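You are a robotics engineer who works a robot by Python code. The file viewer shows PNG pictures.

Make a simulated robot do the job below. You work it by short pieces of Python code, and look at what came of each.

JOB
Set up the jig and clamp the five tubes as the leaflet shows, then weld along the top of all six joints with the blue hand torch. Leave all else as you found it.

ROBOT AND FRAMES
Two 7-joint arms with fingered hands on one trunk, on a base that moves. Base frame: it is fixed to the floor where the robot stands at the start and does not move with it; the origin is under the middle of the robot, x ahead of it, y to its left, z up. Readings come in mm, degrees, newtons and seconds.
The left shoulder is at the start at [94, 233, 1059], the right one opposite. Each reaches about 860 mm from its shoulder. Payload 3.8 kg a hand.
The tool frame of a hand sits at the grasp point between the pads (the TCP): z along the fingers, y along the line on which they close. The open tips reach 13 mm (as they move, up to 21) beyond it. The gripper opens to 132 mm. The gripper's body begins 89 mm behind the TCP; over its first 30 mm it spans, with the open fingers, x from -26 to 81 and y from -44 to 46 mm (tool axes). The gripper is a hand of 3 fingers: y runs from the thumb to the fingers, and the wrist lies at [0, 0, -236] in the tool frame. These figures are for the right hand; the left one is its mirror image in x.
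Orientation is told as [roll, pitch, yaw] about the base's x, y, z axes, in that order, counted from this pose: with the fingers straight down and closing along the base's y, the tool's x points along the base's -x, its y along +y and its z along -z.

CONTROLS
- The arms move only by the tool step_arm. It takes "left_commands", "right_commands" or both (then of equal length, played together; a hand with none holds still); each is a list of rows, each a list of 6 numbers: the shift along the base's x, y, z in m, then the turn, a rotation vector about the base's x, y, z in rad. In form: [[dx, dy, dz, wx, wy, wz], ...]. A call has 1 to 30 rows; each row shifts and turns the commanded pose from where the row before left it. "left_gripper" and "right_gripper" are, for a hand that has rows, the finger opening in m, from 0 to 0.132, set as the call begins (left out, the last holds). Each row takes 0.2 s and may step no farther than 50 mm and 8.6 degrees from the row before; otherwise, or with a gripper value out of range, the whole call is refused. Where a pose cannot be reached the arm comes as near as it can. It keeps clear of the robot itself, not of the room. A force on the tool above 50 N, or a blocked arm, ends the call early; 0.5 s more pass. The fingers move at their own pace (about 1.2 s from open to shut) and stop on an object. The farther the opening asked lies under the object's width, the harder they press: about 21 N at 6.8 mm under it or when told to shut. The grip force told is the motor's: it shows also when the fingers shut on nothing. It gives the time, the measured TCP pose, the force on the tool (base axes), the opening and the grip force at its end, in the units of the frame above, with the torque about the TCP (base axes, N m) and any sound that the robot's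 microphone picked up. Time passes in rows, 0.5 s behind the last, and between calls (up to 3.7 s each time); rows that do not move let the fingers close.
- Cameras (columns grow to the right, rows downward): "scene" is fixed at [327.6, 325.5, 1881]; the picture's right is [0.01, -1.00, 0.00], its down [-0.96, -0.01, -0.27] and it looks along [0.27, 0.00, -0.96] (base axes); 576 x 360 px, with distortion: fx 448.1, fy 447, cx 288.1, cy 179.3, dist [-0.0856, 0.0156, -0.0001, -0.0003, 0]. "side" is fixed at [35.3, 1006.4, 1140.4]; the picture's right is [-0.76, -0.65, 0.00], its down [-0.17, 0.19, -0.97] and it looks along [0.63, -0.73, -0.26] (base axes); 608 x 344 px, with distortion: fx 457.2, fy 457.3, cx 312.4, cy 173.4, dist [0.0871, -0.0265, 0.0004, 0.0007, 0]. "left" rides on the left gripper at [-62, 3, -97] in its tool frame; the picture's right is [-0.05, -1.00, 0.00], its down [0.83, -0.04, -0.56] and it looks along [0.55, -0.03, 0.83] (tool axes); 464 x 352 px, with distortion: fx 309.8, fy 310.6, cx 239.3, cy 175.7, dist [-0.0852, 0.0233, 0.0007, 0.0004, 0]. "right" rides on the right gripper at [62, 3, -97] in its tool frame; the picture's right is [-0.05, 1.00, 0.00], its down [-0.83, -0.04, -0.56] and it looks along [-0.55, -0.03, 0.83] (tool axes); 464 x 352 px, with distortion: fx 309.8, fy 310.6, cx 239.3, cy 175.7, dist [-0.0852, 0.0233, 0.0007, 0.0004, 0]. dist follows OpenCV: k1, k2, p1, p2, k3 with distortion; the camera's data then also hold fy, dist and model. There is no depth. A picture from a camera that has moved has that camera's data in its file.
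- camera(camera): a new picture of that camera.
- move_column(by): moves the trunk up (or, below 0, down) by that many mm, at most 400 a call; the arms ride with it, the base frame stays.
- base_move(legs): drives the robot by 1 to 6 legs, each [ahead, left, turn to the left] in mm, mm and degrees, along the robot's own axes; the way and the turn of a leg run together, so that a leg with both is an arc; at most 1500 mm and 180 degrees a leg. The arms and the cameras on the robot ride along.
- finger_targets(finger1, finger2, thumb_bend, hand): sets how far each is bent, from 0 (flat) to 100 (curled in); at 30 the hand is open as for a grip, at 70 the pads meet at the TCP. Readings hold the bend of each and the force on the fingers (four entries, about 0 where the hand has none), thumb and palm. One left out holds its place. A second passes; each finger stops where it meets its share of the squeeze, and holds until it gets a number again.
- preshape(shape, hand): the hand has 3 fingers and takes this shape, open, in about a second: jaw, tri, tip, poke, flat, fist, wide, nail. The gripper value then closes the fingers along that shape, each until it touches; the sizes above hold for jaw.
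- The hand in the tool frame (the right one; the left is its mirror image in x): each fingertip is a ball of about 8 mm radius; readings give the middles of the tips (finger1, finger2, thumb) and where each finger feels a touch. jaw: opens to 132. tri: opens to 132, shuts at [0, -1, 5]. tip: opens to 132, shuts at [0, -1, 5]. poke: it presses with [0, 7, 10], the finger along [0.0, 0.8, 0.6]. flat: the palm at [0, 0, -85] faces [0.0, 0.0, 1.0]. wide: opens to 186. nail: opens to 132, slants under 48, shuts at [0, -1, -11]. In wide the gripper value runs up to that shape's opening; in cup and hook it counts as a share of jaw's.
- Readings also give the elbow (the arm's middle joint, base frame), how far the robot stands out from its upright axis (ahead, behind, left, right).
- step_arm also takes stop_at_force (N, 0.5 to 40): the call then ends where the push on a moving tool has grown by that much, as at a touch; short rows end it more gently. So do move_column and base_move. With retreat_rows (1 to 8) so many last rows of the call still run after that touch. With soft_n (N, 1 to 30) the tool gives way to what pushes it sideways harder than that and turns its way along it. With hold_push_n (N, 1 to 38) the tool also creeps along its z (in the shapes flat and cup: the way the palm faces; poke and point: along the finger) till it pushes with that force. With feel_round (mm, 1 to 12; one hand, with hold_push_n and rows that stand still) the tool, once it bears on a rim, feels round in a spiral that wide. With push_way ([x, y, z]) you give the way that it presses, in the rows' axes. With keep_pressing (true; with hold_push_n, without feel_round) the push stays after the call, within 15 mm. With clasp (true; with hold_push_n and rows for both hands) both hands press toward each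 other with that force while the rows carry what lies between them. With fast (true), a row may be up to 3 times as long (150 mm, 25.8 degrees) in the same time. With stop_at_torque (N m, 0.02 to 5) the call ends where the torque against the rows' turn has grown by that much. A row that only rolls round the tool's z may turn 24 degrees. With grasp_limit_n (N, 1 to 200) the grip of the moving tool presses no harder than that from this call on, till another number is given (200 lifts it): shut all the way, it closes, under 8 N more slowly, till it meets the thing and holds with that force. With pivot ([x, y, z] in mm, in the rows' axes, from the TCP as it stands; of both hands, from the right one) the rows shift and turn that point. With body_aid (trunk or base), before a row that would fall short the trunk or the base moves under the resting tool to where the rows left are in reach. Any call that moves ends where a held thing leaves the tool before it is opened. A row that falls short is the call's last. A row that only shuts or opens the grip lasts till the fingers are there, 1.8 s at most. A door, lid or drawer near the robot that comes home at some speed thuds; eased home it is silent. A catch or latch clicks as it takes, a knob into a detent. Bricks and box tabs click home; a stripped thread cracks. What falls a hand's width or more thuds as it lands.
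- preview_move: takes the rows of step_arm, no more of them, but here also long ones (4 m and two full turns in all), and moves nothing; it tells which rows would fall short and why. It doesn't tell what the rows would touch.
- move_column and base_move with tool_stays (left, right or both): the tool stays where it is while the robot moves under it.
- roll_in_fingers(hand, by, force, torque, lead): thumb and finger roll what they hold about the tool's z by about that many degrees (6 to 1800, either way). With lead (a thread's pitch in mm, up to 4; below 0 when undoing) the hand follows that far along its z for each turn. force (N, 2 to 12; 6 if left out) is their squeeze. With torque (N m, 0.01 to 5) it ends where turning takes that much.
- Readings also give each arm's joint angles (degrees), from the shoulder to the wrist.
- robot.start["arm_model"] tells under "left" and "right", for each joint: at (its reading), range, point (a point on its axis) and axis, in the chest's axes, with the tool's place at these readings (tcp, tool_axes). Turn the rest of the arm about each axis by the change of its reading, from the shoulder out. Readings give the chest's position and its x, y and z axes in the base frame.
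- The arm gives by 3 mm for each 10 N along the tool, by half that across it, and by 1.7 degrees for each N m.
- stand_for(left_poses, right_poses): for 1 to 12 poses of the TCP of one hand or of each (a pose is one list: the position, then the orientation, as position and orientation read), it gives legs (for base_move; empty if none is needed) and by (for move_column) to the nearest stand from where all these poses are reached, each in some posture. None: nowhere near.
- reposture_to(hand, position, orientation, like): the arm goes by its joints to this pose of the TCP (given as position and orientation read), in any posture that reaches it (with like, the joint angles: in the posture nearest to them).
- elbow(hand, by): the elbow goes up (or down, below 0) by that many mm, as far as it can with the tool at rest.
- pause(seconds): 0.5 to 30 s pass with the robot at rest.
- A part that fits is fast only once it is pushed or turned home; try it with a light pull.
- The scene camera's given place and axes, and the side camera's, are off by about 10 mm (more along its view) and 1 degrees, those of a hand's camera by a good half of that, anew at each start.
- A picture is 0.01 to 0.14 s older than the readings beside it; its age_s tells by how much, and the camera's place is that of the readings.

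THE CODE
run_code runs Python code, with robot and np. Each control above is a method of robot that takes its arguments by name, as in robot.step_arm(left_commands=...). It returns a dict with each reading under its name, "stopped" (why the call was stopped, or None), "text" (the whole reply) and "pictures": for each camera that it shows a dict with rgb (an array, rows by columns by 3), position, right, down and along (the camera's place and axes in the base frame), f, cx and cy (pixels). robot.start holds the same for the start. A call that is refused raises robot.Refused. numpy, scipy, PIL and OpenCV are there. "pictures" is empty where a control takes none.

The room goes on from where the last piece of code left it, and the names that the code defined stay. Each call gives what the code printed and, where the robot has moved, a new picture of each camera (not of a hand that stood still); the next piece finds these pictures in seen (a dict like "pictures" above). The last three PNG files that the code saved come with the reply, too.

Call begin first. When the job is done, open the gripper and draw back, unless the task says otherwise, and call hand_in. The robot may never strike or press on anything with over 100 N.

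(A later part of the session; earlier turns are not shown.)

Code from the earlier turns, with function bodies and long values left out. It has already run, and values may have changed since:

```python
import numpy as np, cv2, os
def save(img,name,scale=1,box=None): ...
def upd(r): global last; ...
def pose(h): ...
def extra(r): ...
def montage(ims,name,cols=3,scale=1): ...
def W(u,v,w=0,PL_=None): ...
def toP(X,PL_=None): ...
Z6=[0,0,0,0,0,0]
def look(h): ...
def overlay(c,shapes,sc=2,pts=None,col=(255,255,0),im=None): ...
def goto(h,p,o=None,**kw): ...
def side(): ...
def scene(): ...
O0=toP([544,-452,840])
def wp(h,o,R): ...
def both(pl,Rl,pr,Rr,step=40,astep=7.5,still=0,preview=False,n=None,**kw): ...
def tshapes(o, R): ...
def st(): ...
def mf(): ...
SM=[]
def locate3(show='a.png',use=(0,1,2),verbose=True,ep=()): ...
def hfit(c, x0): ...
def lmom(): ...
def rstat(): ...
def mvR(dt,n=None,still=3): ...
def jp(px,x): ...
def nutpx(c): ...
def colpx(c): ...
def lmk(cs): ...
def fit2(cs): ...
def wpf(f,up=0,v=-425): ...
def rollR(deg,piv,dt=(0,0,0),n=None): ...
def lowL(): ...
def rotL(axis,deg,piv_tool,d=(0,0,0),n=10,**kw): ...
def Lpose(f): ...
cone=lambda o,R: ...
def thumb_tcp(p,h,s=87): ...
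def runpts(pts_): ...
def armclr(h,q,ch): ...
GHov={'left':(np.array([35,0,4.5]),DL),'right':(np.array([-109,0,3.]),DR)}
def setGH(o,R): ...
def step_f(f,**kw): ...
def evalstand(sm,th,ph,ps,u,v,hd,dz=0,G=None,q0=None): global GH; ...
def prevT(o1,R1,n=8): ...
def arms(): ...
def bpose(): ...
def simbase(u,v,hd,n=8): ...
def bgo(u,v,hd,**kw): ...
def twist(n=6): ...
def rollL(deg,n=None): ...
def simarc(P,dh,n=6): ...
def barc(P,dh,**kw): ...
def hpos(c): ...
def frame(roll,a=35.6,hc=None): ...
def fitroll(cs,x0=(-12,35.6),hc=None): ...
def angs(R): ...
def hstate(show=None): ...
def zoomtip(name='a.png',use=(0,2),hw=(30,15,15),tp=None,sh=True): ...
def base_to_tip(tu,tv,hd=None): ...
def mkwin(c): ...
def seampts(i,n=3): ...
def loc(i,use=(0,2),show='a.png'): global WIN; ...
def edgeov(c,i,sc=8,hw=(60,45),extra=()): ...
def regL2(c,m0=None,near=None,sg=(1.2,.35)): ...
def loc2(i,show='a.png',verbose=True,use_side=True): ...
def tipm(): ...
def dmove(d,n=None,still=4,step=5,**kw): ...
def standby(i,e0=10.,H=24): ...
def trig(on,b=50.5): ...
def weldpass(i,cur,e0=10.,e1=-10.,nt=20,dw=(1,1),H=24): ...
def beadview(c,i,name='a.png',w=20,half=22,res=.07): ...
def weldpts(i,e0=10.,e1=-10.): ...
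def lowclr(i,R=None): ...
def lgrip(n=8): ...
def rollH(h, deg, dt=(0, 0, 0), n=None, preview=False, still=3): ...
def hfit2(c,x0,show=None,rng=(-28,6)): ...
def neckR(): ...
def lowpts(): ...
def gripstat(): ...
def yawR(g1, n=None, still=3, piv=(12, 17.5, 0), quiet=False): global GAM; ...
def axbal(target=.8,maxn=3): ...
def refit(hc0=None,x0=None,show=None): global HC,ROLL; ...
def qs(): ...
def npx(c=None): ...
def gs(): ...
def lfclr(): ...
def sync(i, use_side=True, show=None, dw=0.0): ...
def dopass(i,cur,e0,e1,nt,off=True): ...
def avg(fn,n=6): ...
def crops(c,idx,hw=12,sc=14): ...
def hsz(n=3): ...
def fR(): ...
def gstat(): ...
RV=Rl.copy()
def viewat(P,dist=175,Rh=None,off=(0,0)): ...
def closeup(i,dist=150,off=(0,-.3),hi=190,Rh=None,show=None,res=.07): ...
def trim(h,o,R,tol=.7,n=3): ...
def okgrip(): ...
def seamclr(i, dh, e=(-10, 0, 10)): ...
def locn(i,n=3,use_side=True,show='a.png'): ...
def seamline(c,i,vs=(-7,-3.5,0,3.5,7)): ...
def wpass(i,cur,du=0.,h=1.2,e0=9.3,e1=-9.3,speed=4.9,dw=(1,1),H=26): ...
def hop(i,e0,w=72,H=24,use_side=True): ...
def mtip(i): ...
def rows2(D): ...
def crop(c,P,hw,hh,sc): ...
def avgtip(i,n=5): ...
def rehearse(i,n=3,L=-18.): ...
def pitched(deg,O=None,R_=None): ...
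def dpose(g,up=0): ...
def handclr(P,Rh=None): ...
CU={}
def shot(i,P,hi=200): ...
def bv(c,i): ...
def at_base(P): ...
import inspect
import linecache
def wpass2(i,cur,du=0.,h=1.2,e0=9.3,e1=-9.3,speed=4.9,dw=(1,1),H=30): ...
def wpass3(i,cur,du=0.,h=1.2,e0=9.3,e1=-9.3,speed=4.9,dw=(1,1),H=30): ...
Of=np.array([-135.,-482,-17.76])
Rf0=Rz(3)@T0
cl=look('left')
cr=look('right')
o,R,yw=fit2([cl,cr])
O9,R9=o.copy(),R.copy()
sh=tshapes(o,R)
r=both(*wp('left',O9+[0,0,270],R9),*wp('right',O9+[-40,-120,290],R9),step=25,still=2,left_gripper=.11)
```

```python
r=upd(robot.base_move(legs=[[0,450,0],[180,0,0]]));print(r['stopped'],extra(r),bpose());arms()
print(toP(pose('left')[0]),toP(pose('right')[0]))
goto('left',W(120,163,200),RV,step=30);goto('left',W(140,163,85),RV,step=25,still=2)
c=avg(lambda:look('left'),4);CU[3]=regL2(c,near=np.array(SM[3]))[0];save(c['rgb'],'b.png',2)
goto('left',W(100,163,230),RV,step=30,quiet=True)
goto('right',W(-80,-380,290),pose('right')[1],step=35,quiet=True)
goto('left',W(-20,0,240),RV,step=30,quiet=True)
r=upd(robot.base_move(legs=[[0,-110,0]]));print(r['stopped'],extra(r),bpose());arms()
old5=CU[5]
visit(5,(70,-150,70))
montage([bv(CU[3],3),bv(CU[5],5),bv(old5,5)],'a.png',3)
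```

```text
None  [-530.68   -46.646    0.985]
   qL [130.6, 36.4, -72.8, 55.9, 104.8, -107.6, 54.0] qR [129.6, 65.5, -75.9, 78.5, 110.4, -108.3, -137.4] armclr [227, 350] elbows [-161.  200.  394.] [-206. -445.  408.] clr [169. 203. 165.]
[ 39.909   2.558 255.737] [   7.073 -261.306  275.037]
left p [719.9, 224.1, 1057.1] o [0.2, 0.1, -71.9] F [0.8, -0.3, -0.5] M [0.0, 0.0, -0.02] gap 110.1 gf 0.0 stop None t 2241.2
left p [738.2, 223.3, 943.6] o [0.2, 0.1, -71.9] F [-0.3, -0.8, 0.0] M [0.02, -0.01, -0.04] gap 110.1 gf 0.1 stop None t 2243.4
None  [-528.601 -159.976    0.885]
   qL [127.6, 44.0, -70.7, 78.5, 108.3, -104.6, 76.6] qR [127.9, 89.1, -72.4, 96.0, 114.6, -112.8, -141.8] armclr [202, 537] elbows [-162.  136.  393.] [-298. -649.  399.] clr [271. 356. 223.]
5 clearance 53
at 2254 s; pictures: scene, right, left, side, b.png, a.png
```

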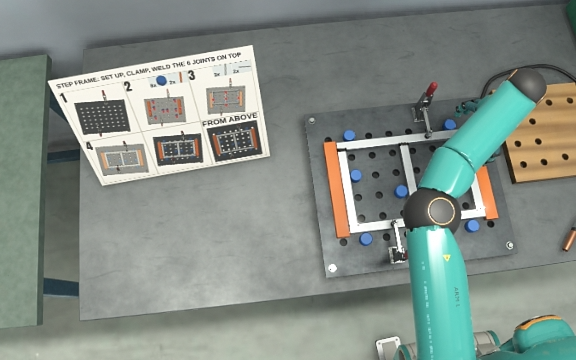

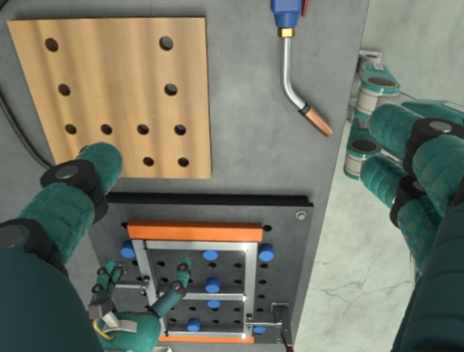

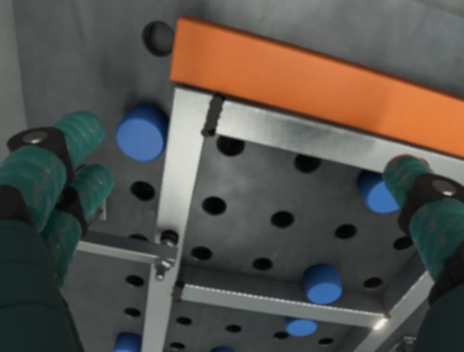

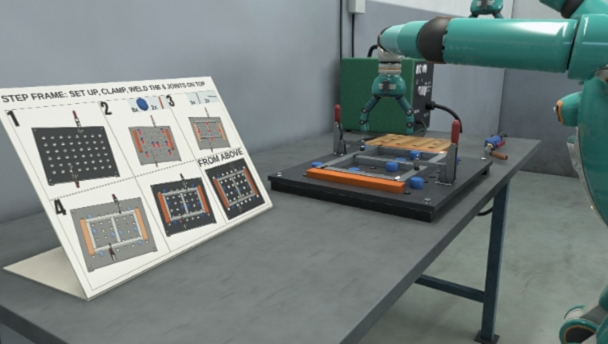

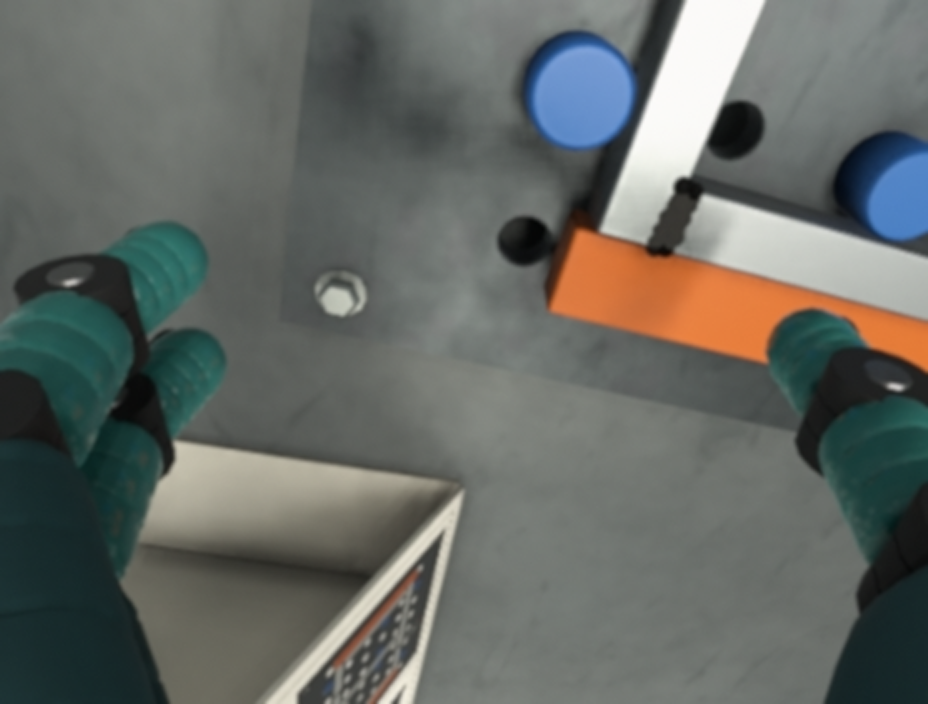

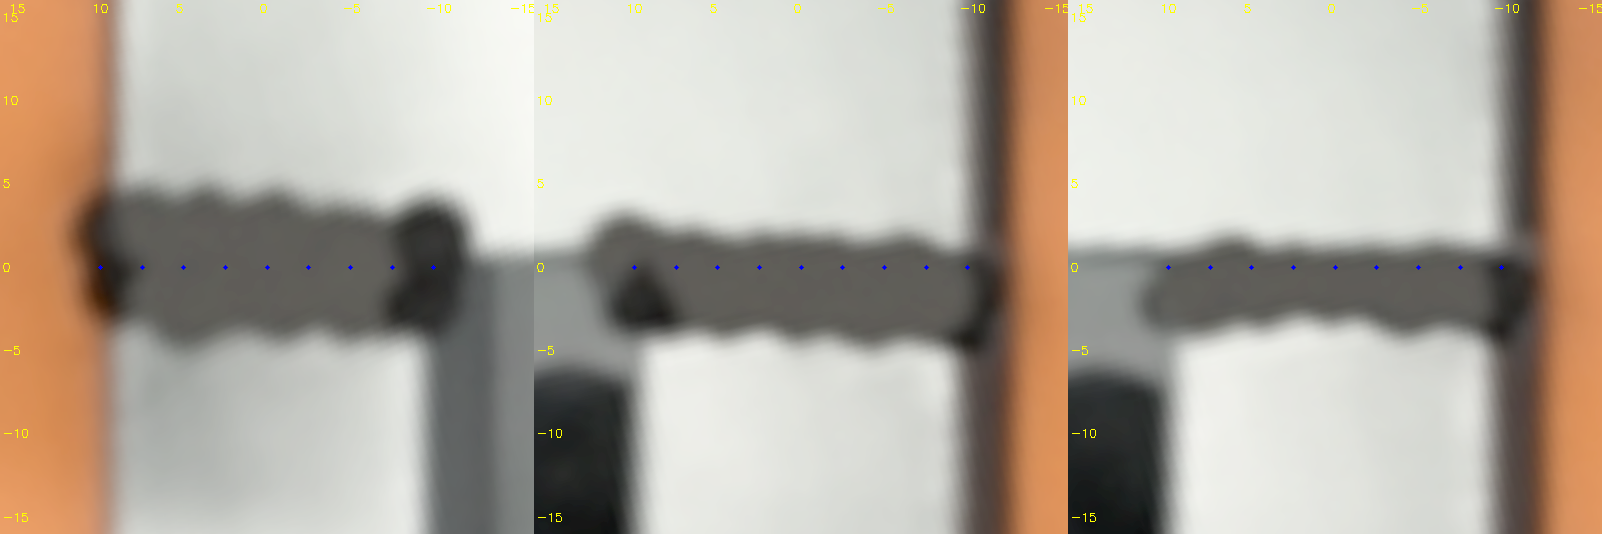

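```python
cur=toP(pose('left')[0]);goto('left',W(cur[0],cur[1],260),RV,step=30,quiet=True)
goto('left',W(-20,0,270),RV,step=30,quiet=True)
r=upd(robot.base_move(legs=[[-380,0,0]]));print(r['stopped'],extra(r),bpose())
r=upd(robot.step_arm(left_commands=[Z6]*4,right_commands=[Z6]*4,left_gripper=.12,right_gripper=.12))
upd(robot.pause(seconds=3))
print(toP(pose('left')[0]).round(0),toP(pose('right')[0]).round(0),mf())
a=avg(scene,4)['rgb'];b=avg(side,4)['rgb']
s0=robot.start['pictures']
save(np.hstack([s0['scene']['rgb'],a]),'a.png',1.6) if False else None
from PIL import Image
Image.fromarray(cv2.resize(np.hstack([s0['scene']['rgb'],a.astype(np.uint8)]),None,fx=1.6,fy=1.6,interpolation=cv2.INTER_CUBIC)).save('a.png')
Image.fromarray(cv2.resize(np.hstack([s0['side']['rgb'],b.astype(np.uint8)]),None,fx=1.6,fy=1.6,interpolation=cv2.INTER_CUBIC)).save('b.png')
Image.fromarray(cv2.resize(a.astype(np.uint8)[70:290,295:530],None,fx=4.5,fy=4.5,interpolation=cv2.INTER_CUBIC)).save('c.png')
```

```text
None  [-906.174 -166.156    0.985]
[-398.   -6.  269.] [-460. -497.  289.] (array([ 0.02,  0.04, -0.02]), array([ 0.02,  0.14, -0.02]))
at 2266 s; pictures: scene, right, left, side, a.png, b.png, c.png
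```

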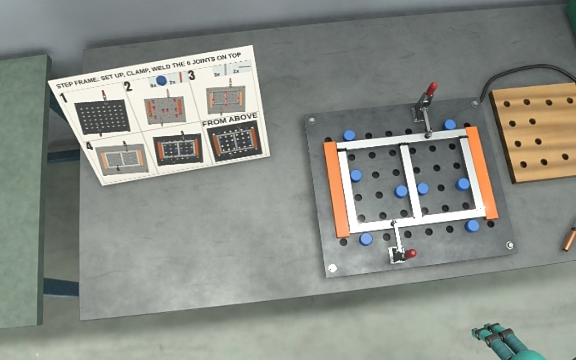

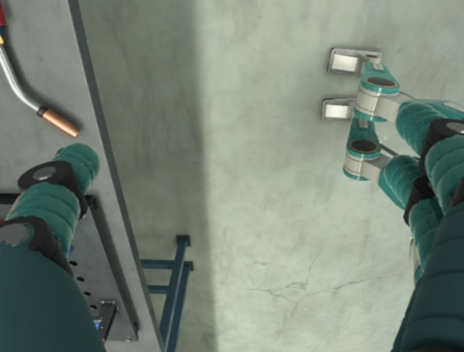

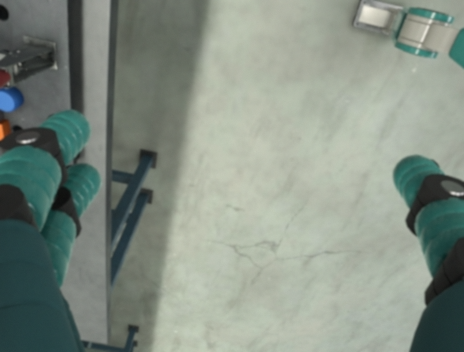

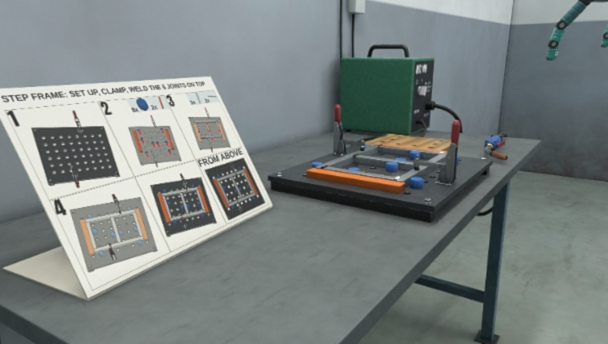

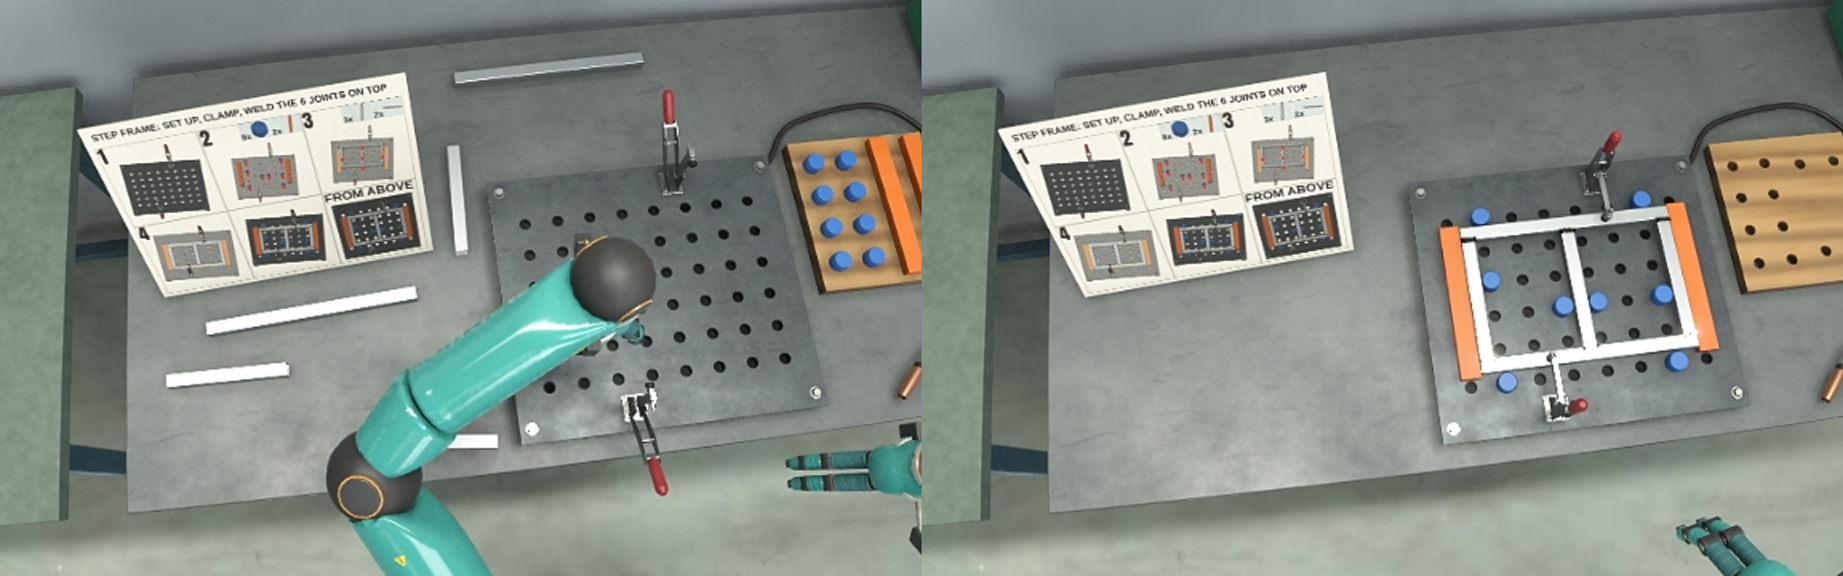

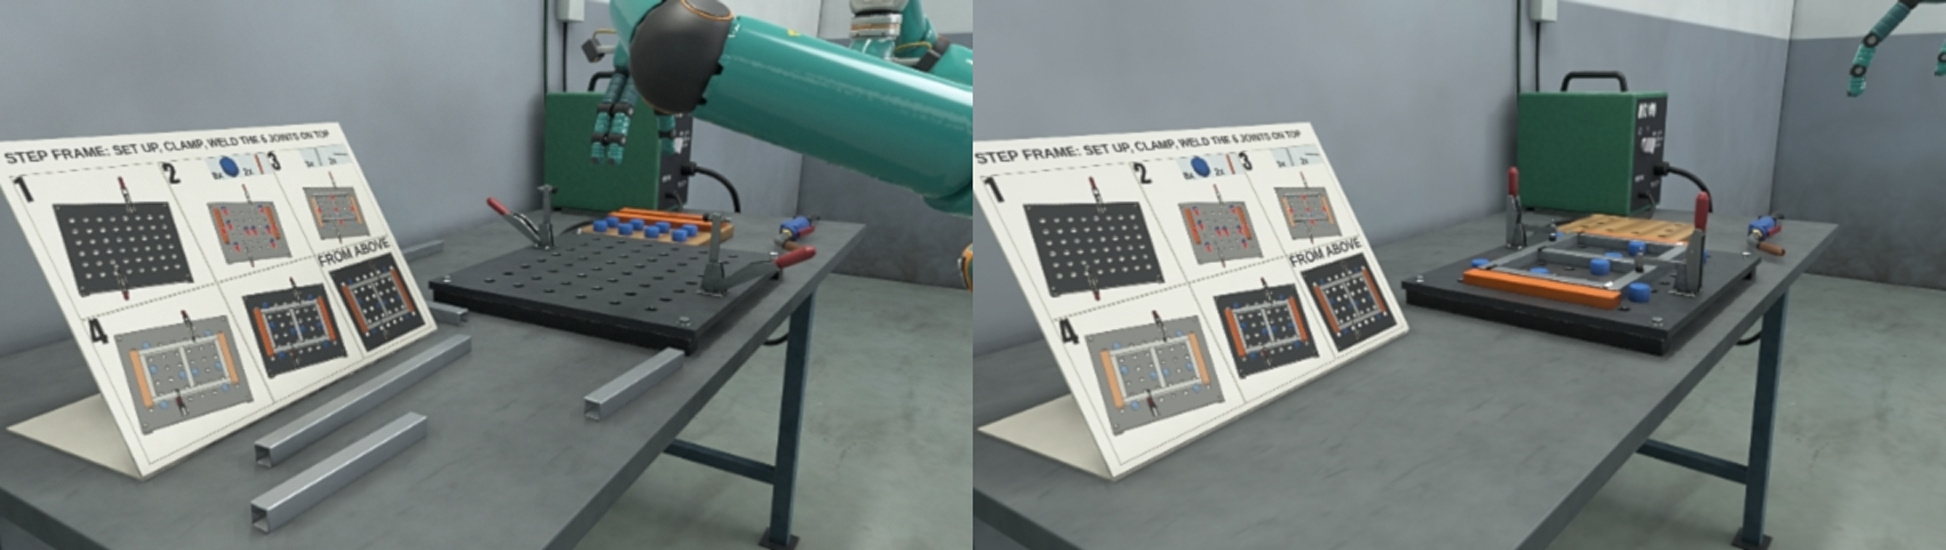

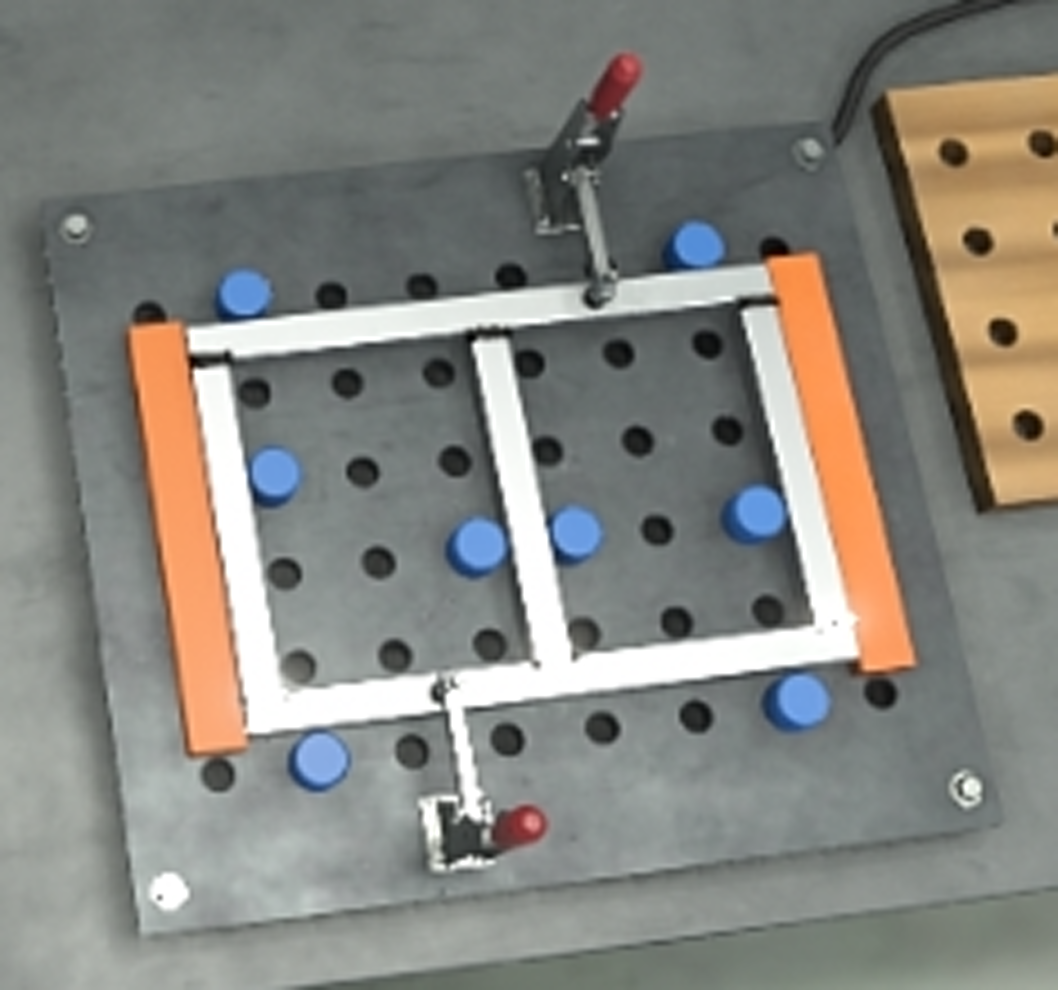

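Request:
hand_in()

```text
Handed in.
```

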